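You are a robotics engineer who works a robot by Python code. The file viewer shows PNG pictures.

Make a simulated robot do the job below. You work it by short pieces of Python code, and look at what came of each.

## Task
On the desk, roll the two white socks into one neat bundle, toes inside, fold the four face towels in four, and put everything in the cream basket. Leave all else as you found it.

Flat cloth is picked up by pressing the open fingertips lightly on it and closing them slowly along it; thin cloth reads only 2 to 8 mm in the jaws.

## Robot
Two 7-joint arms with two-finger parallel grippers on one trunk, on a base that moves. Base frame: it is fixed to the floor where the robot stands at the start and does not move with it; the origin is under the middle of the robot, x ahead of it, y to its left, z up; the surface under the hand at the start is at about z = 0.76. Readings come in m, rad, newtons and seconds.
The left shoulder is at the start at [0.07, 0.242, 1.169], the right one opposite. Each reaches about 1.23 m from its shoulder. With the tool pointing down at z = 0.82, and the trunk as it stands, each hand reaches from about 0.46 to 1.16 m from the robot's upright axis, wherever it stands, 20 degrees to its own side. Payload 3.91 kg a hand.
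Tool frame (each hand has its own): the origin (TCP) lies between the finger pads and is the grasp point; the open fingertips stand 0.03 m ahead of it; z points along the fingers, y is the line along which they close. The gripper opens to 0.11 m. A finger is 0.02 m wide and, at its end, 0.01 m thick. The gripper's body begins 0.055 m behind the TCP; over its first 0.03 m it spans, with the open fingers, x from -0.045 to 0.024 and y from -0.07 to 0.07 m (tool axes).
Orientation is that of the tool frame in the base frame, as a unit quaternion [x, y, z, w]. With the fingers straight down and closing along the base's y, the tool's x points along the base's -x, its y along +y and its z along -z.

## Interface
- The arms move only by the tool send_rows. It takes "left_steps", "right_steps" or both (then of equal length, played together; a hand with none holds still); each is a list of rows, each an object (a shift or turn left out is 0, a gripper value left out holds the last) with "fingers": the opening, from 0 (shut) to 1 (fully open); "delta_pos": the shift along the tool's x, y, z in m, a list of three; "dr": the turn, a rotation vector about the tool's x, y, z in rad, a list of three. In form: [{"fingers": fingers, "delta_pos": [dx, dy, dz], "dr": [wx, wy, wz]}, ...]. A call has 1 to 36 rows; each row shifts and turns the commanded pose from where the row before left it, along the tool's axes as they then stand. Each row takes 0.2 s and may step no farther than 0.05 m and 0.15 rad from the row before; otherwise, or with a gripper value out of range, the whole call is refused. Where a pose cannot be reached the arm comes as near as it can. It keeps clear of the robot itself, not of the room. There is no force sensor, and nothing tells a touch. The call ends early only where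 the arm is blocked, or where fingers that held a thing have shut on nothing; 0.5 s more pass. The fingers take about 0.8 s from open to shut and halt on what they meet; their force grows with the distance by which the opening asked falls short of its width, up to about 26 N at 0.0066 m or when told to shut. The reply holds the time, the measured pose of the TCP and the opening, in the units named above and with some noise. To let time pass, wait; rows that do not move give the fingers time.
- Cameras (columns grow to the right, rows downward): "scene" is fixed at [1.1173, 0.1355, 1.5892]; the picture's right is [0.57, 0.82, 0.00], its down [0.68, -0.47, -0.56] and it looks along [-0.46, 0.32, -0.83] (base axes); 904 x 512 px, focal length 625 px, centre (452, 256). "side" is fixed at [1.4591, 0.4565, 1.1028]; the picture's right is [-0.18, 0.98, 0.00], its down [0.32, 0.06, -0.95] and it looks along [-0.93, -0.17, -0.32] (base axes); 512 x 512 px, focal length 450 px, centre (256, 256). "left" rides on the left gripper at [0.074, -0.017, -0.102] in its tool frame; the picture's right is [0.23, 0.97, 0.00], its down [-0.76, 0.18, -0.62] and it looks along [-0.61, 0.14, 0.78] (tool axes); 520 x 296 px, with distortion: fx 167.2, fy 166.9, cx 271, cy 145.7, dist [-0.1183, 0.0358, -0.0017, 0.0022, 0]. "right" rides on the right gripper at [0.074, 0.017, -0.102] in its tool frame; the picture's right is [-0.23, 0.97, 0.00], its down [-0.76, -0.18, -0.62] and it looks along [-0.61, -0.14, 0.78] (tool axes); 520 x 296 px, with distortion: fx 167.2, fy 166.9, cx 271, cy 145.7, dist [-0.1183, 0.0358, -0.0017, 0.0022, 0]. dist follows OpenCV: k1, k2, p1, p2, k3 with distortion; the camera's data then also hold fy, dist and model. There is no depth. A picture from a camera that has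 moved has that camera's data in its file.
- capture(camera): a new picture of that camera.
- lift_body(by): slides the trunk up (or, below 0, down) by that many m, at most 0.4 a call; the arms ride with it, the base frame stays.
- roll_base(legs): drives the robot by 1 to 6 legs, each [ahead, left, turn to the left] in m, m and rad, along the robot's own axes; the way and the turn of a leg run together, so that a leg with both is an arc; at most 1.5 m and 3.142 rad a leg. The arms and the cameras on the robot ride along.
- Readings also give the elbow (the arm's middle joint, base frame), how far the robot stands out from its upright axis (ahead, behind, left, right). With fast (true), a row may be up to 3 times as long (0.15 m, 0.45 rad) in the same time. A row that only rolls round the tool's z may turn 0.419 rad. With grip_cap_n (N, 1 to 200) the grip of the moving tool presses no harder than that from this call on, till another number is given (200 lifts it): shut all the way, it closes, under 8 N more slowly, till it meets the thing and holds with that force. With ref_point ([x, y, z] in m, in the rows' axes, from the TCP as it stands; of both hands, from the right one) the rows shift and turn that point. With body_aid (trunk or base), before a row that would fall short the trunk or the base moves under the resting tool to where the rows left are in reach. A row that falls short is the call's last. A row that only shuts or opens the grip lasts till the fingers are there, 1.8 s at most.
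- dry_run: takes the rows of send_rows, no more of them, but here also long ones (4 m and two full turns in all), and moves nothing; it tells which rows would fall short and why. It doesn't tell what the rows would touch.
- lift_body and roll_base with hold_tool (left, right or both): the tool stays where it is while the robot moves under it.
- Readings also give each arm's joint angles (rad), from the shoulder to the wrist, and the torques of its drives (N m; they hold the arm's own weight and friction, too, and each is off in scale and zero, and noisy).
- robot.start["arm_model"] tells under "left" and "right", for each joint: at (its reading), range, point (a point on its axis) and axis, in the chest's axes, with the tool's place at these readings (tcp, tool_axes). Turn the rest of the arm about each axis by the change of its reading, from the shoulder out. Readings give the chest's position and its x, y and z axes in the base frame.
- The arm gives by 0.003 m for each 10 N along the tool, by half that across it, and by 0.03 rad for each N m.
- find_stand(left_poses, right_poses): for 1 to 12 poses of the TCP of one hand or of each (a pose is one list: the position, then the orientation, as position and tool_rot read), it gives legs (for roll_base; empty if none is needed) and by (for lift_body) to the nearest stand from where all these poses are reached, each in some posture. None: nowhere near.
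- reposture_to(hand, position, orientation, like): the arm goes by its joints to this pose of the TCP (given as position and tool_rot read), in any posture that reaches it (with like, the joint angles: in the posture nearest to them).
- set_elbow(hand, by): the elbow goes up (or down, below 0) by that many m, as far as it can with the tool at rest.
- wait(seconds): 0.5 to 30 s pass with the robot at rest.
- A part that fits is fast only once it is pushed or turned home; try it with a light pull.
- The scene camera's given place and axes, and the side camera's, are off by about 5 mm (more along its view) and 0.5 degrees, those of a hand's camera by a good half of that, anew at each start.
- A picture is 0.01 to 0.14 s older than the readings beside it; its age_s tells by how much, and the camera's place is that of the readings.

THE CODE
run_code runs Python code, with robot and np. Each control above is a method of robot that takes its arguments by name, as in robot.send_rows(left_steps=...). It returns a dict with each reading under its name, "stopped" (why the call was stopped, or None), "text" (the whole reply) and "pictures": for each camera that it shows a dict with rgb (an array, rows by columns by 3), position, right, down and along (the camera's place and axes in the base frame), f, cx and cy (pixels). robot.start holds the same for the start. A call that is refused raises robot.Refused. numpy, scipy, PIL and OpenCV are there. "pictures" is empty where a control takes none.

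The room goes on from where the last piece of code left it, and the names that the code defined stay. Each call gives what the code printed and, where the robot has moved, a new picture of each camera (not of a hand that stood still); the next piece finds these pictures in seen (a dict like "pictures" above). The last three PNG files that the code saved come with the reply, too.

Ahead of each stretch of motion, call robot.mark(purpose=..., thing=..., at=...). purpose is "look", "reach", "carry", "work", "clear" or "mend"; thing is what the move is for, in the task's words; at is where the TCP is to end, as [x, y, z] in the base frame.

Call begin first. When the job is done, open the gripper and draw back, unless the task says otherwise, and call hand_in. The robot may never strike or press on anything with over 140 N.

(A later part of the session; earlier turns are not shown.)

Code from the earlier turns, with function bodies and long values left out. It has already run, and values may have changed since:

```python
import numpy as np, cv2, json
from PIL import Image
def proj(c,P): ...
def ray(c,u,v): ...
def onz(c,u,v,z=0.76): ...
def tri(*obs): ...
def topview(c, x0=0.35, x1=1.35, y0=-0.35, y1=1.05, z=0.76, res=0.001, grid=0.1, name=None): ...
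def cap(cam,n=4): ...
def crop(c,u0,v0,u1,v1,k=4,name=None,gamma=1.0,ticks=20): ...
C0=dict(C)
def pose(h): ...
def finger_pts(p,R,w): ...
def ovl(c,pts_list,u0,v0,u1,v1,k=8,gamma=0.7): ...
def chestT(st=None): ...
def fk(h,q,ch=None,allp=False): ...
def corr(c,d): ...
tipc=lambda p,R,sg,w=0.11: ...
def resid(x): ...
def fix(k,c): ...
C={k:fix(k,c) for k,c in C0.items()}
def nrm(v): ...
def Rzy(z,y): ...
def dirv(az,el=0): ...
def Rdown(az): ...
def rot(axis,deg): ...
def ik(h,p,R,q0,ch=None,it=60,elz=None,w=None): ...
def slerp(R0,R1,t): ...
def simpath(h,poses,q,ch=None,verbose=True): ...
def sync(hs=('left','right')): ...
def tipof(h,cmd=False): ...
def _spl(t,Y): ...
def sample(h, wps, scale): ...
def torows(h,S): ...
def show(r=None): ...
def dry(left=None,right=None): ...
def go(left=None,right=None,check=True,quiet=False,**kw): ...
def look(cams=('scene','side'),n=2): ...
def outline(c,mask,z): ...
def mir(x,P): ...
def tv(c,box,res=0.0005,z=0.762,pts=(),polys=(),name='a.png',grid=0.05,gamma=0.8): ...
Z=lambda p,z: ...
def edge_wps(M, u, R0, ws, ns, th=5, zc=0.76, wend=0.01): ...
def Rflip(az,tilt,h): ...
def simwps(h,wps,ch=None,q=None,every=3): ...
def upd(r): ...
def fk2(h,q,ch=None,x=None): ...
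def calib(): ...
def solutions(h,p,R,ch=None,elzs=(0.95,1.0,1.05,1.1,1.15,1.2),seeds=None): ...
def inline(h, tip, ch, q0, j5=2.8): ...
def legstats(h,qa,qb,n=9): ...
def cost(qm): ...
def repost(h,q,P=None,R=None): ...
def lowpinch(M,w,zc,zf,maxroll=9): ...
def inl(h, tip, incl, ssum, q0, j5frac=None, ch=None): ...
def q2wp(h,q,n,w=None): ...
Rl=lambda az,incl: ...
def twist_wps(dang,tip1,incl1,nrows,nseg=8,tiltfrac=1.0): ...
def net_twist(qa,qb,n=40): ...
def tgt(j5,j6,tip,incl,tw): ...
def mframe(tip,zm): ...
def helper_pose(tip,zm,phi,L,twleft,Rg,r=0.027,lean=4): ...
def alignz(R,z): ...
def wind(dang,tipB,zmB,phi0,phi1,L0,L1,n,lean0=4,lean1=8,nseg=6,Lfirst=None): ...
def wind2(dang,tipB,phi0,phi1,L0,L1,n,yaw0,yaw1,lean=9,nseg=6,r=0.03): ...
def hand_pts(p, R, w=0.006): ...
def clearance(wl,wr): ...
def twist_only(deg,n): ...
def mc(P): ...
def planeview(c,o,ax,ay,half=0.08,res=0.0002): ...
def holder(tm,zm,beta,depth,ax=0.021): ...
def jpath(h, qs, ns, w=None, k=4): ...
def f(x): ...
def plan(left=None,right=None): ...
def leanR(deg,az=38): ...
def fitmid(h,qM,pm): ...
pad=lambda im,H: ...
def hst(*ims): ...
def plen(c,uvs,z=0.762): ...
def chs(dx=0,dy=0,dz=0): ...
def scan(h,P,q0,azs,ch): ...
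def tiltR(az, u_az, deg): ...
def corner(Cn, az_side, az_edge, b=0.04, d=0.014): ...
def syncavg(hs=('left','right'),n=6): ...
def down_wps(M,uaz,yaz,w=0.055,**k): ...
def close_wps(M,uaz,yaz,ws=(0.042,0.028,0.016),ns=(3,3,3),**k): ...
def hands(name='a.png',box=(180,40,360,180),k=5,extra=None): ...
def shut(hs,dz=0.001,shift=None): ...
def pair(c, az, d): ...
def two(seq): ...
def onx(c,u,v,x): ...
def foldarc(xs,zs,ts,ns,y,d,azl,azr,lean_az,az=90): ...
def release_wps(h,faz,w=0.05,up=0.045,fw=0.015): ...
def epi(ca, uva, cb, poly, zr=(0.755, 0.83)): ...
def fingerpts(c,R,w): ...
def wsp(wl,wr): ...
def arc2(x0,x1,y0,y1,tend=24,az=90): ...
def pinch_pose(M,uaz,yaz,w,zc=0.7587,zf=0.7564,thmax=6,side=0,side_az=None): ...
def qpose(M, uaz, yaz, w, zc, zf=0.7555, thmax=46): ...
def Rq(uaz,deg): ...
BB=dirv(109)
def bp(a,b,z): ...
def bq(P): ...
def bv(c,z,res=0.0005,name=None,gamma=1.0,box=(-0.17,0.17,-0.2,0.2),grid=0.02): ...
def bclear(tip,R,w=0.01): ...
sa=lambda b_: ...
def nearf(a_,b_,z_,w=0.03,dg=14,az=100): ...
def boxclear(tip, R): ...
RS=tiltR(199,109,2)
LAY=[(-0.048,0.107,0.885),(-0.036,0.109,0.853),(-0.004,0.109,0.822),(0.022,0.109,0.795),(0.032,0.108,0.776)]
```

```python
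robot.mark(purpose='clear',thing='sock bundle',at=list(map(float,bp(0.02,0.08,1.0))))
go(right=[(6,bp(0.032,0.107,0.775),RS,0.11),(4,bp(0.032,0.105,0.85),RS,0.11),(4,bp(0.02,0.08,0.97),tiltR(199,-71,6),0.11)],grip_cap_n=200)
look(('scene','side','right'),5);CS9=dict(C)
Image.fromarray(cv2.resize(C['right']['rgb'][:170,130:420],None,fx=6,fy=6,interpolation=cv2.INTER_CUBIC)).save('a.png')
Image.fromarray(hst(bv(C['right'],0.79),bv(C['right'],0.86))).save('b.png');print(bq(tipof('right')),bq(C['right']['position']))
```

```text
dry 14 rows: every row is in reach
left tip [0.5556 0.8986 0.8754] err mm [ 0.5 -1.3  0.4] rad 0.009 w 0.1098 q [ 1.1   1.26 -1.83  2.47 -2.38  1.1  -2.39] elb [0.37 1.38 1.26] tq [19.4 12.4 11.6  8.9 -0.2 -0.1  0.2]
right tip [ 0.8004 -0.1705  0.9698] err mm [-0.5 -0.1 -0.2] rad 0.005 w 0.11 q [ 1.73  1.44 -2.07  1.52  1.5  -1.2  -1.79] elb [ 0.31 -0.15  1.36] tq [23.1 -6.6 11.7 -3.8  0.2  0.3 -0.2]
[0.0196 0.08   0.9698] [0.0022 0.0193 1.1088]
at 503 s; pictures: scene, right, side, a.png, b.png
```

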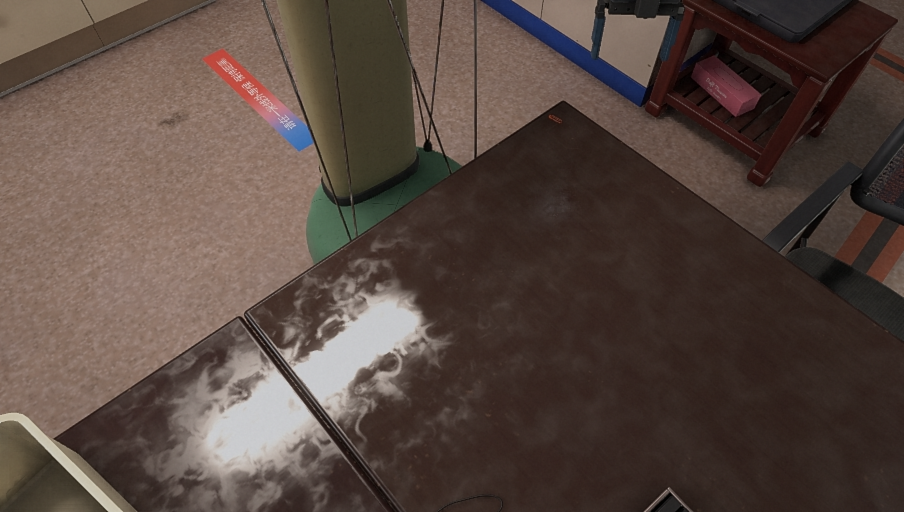

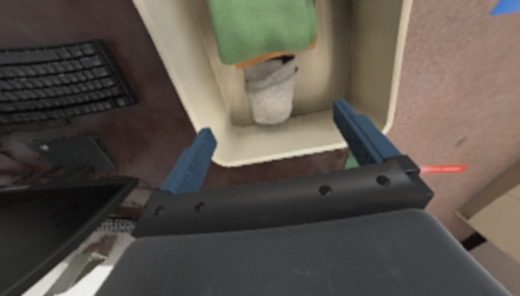

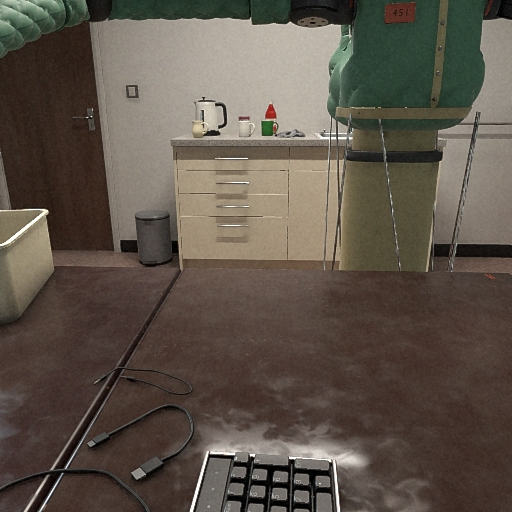

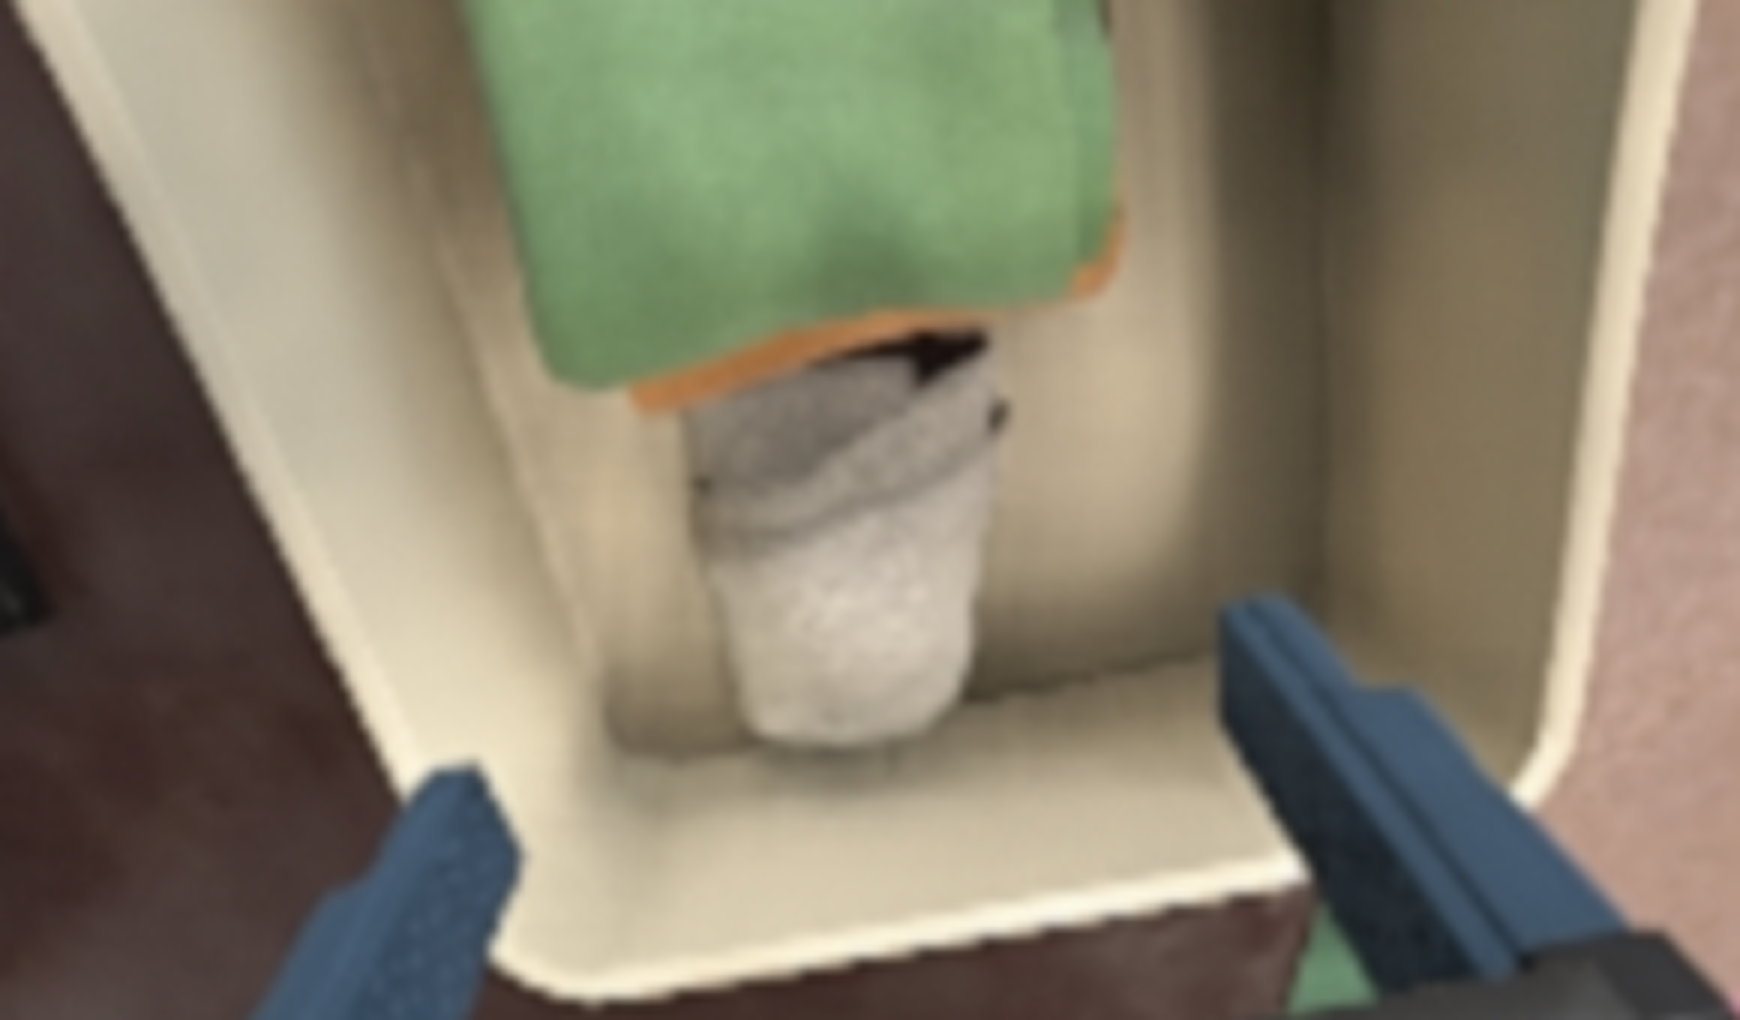

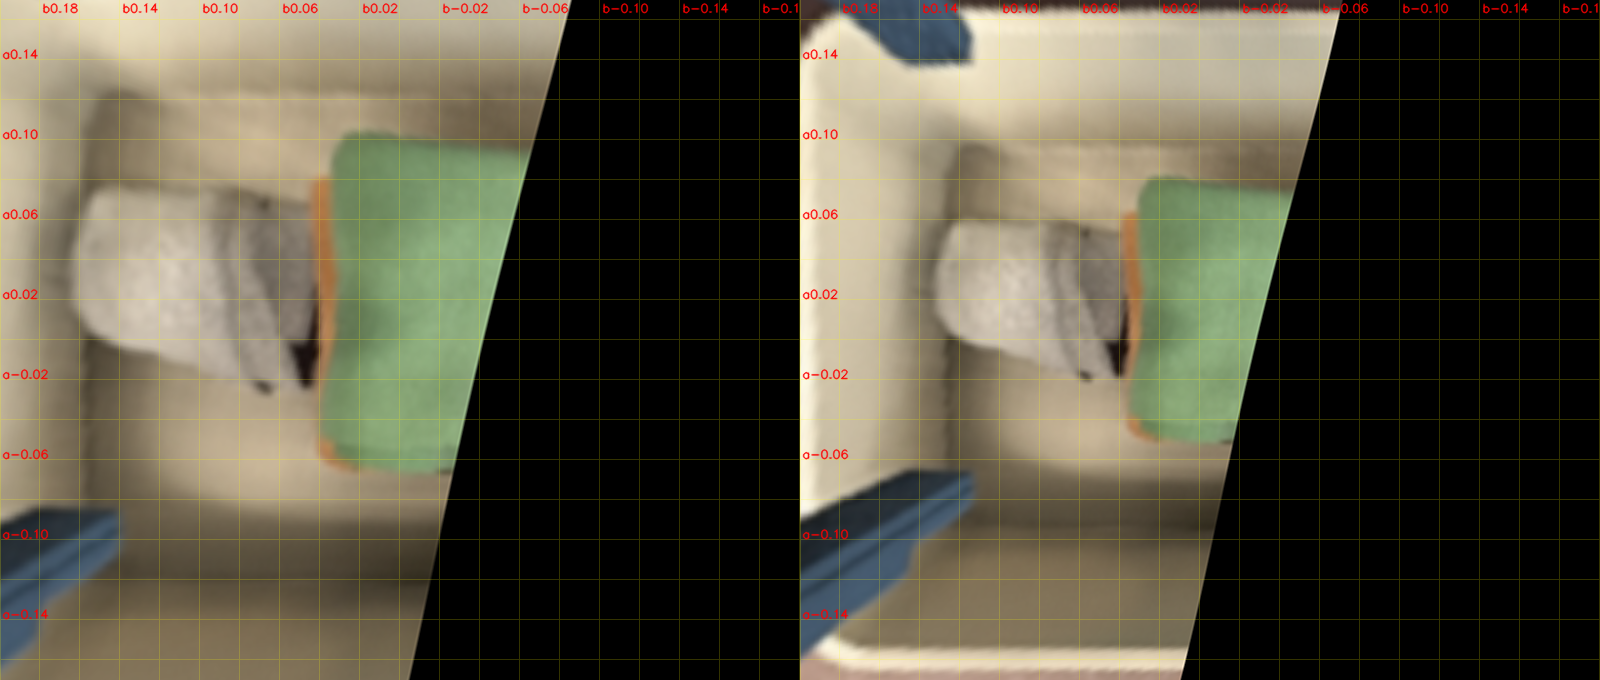

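```python
sync(['right'])
robot.mark(purpose='clear',thing='cream basket',at=[0.68,0.03,1.13])
go(right=[(5,bp(0.0,0.11,1.06),tiltR(165,-71,12),0.11),(7,[0.68,0.02,1.11],Rq(115,20),0.11)])
robot.wait(seconds=2.0)
look(('scene','side','right'),5);CF=dict(C)
Image.fromarray(cv2.resize(C['right']['rgb'][:170,60:340],None,fx=6,fy=6,interpolation=cv2.INTER_CUBIC)).save('a.png')
Image.fromarray(np.vstack([C0['scene']['rgb'],C['scene']['rgb']])).save('b.png')
Image.fromarray(np.hstack([C0['side']['rgb'],C['side']['rgb']])).save('c.png')
```

```text
dry 13 rows: every row is in reach
left tip [0.5558 0.8987 0.8752] err mm [ 0.7 -1.2  0.2] rad 0.009 w 0.1098 q [ 1.1   1.26 -1.83  2.47 -2.38  1.1  -2.39] elb [0.37 1.38 1.26] tq [19.4 14.3 11.7  8.2 -0.3 -0.2  0.5]
right tip [0.6806 0.0213 1.1106] err mm [0.7 1.4 0.6] rad 0.007 w 0.11 q [ 1.86  1.65 -1.93  2.22  1.16 -1.58  0.17] elb [ 0.21 -0.16  1.34] tq [ 14.2 -12.1  11.1  -1.   -0.1   0.1  -0. ]
at 508 s; pictures: scene, right, side, a.png, b.png, c.png
```

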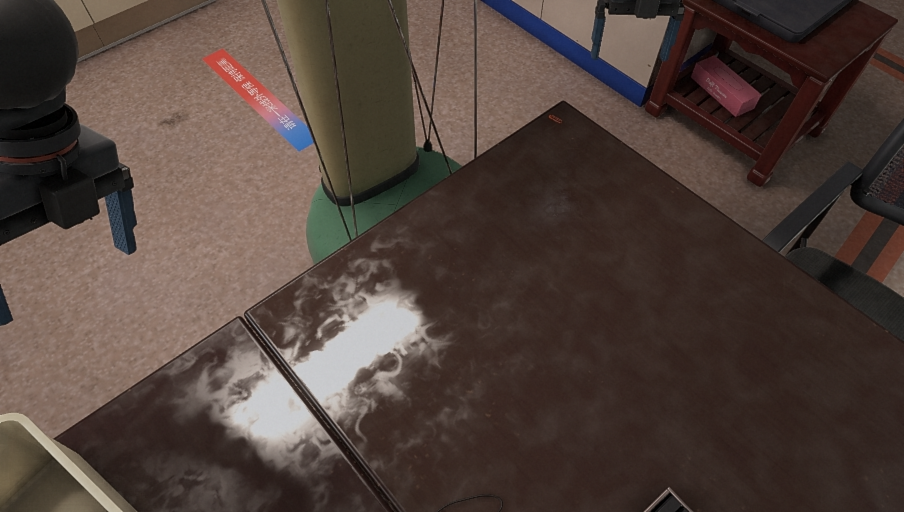

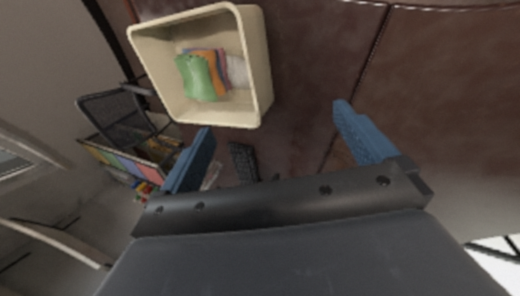

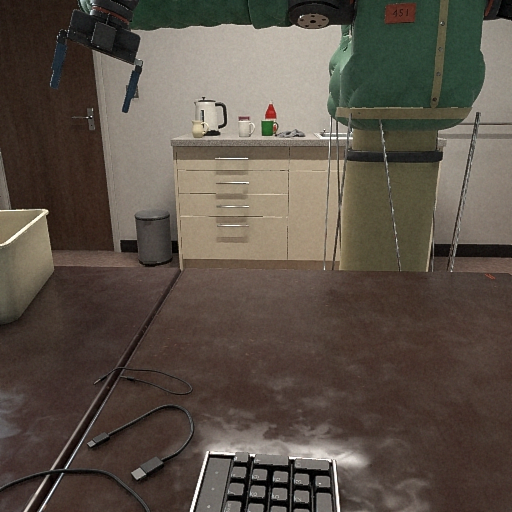

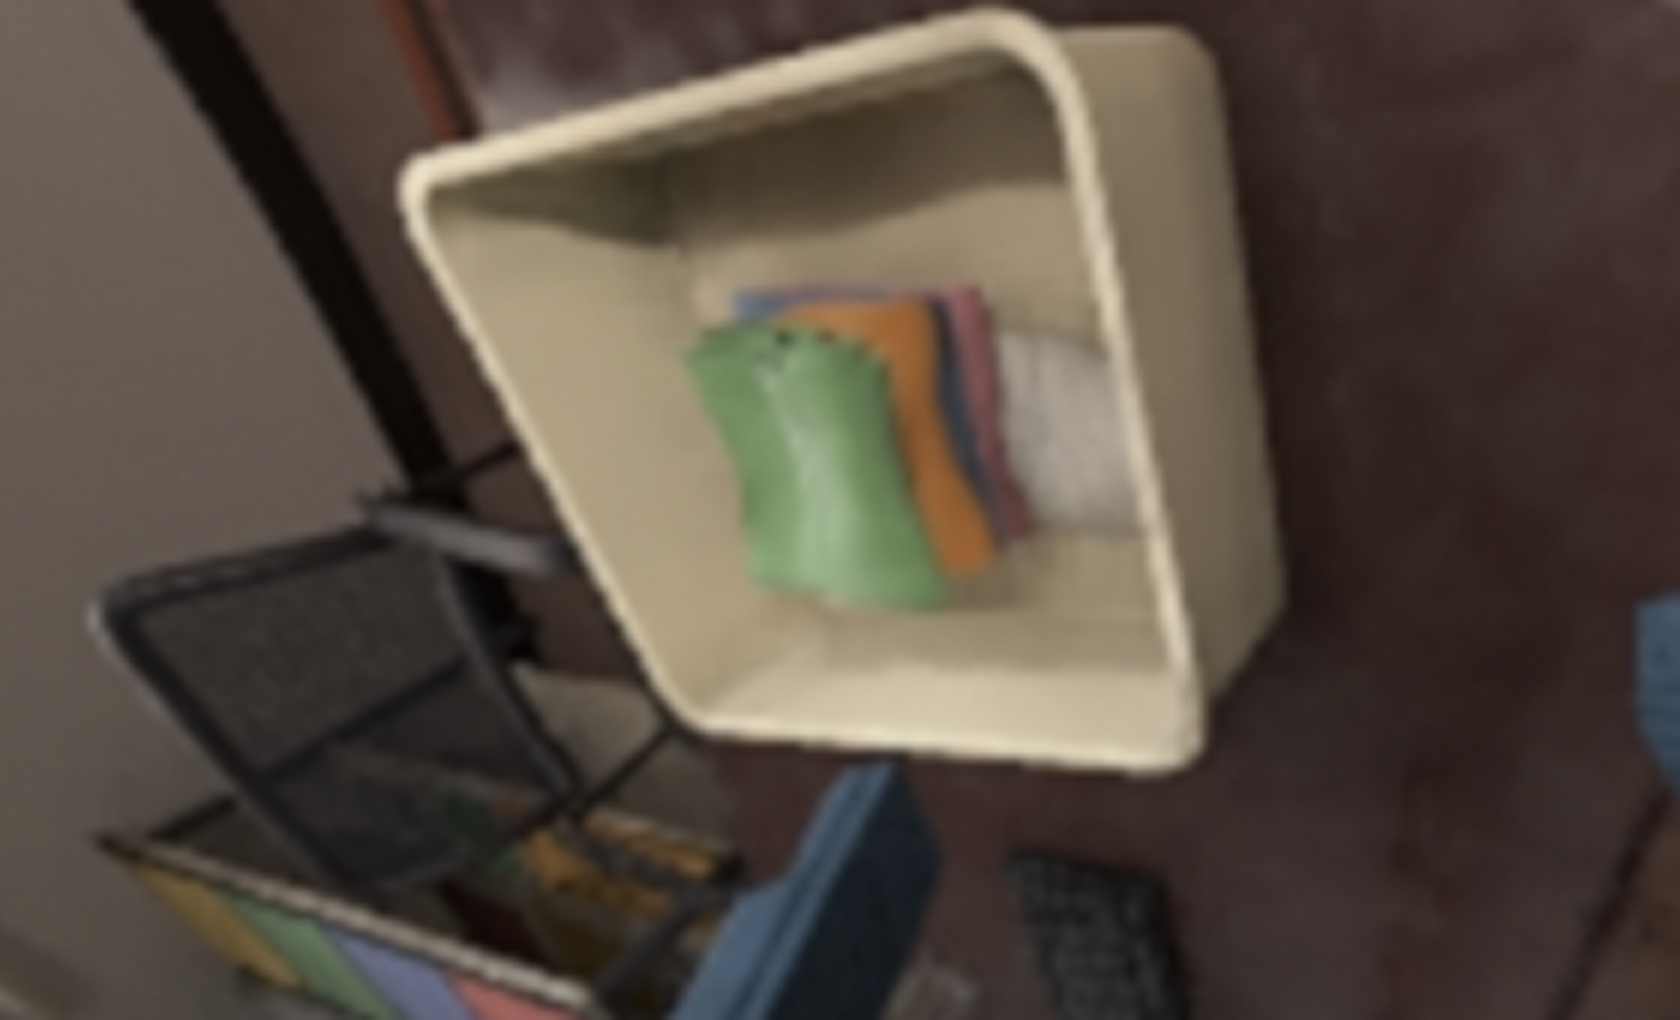

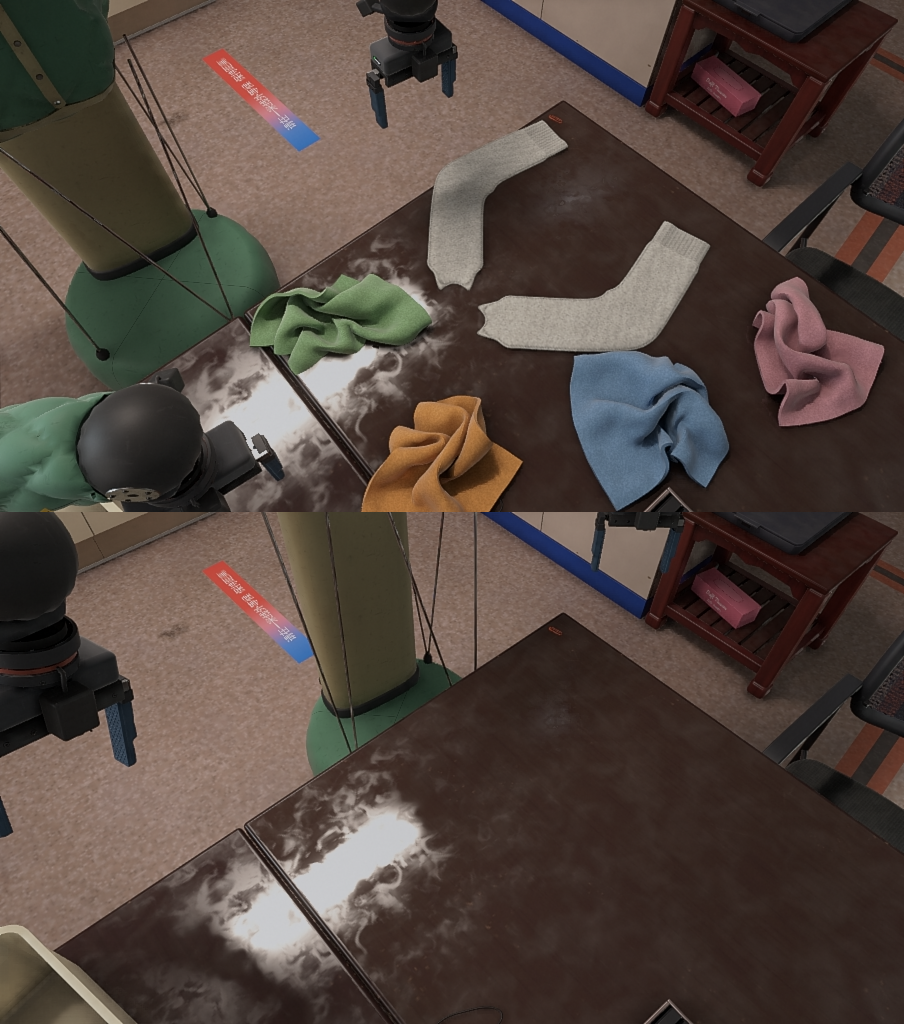

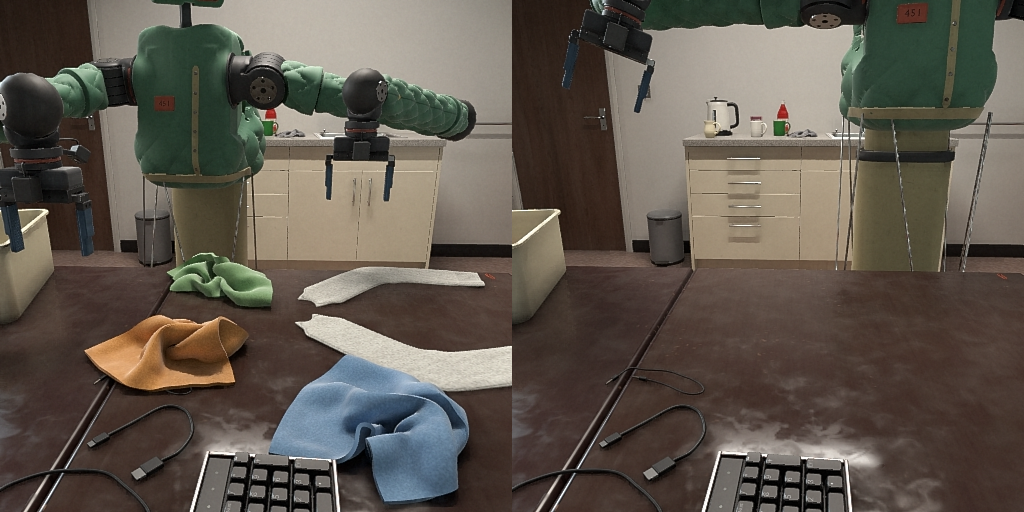

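Request:
hand_in()

```text
Handed in.
```

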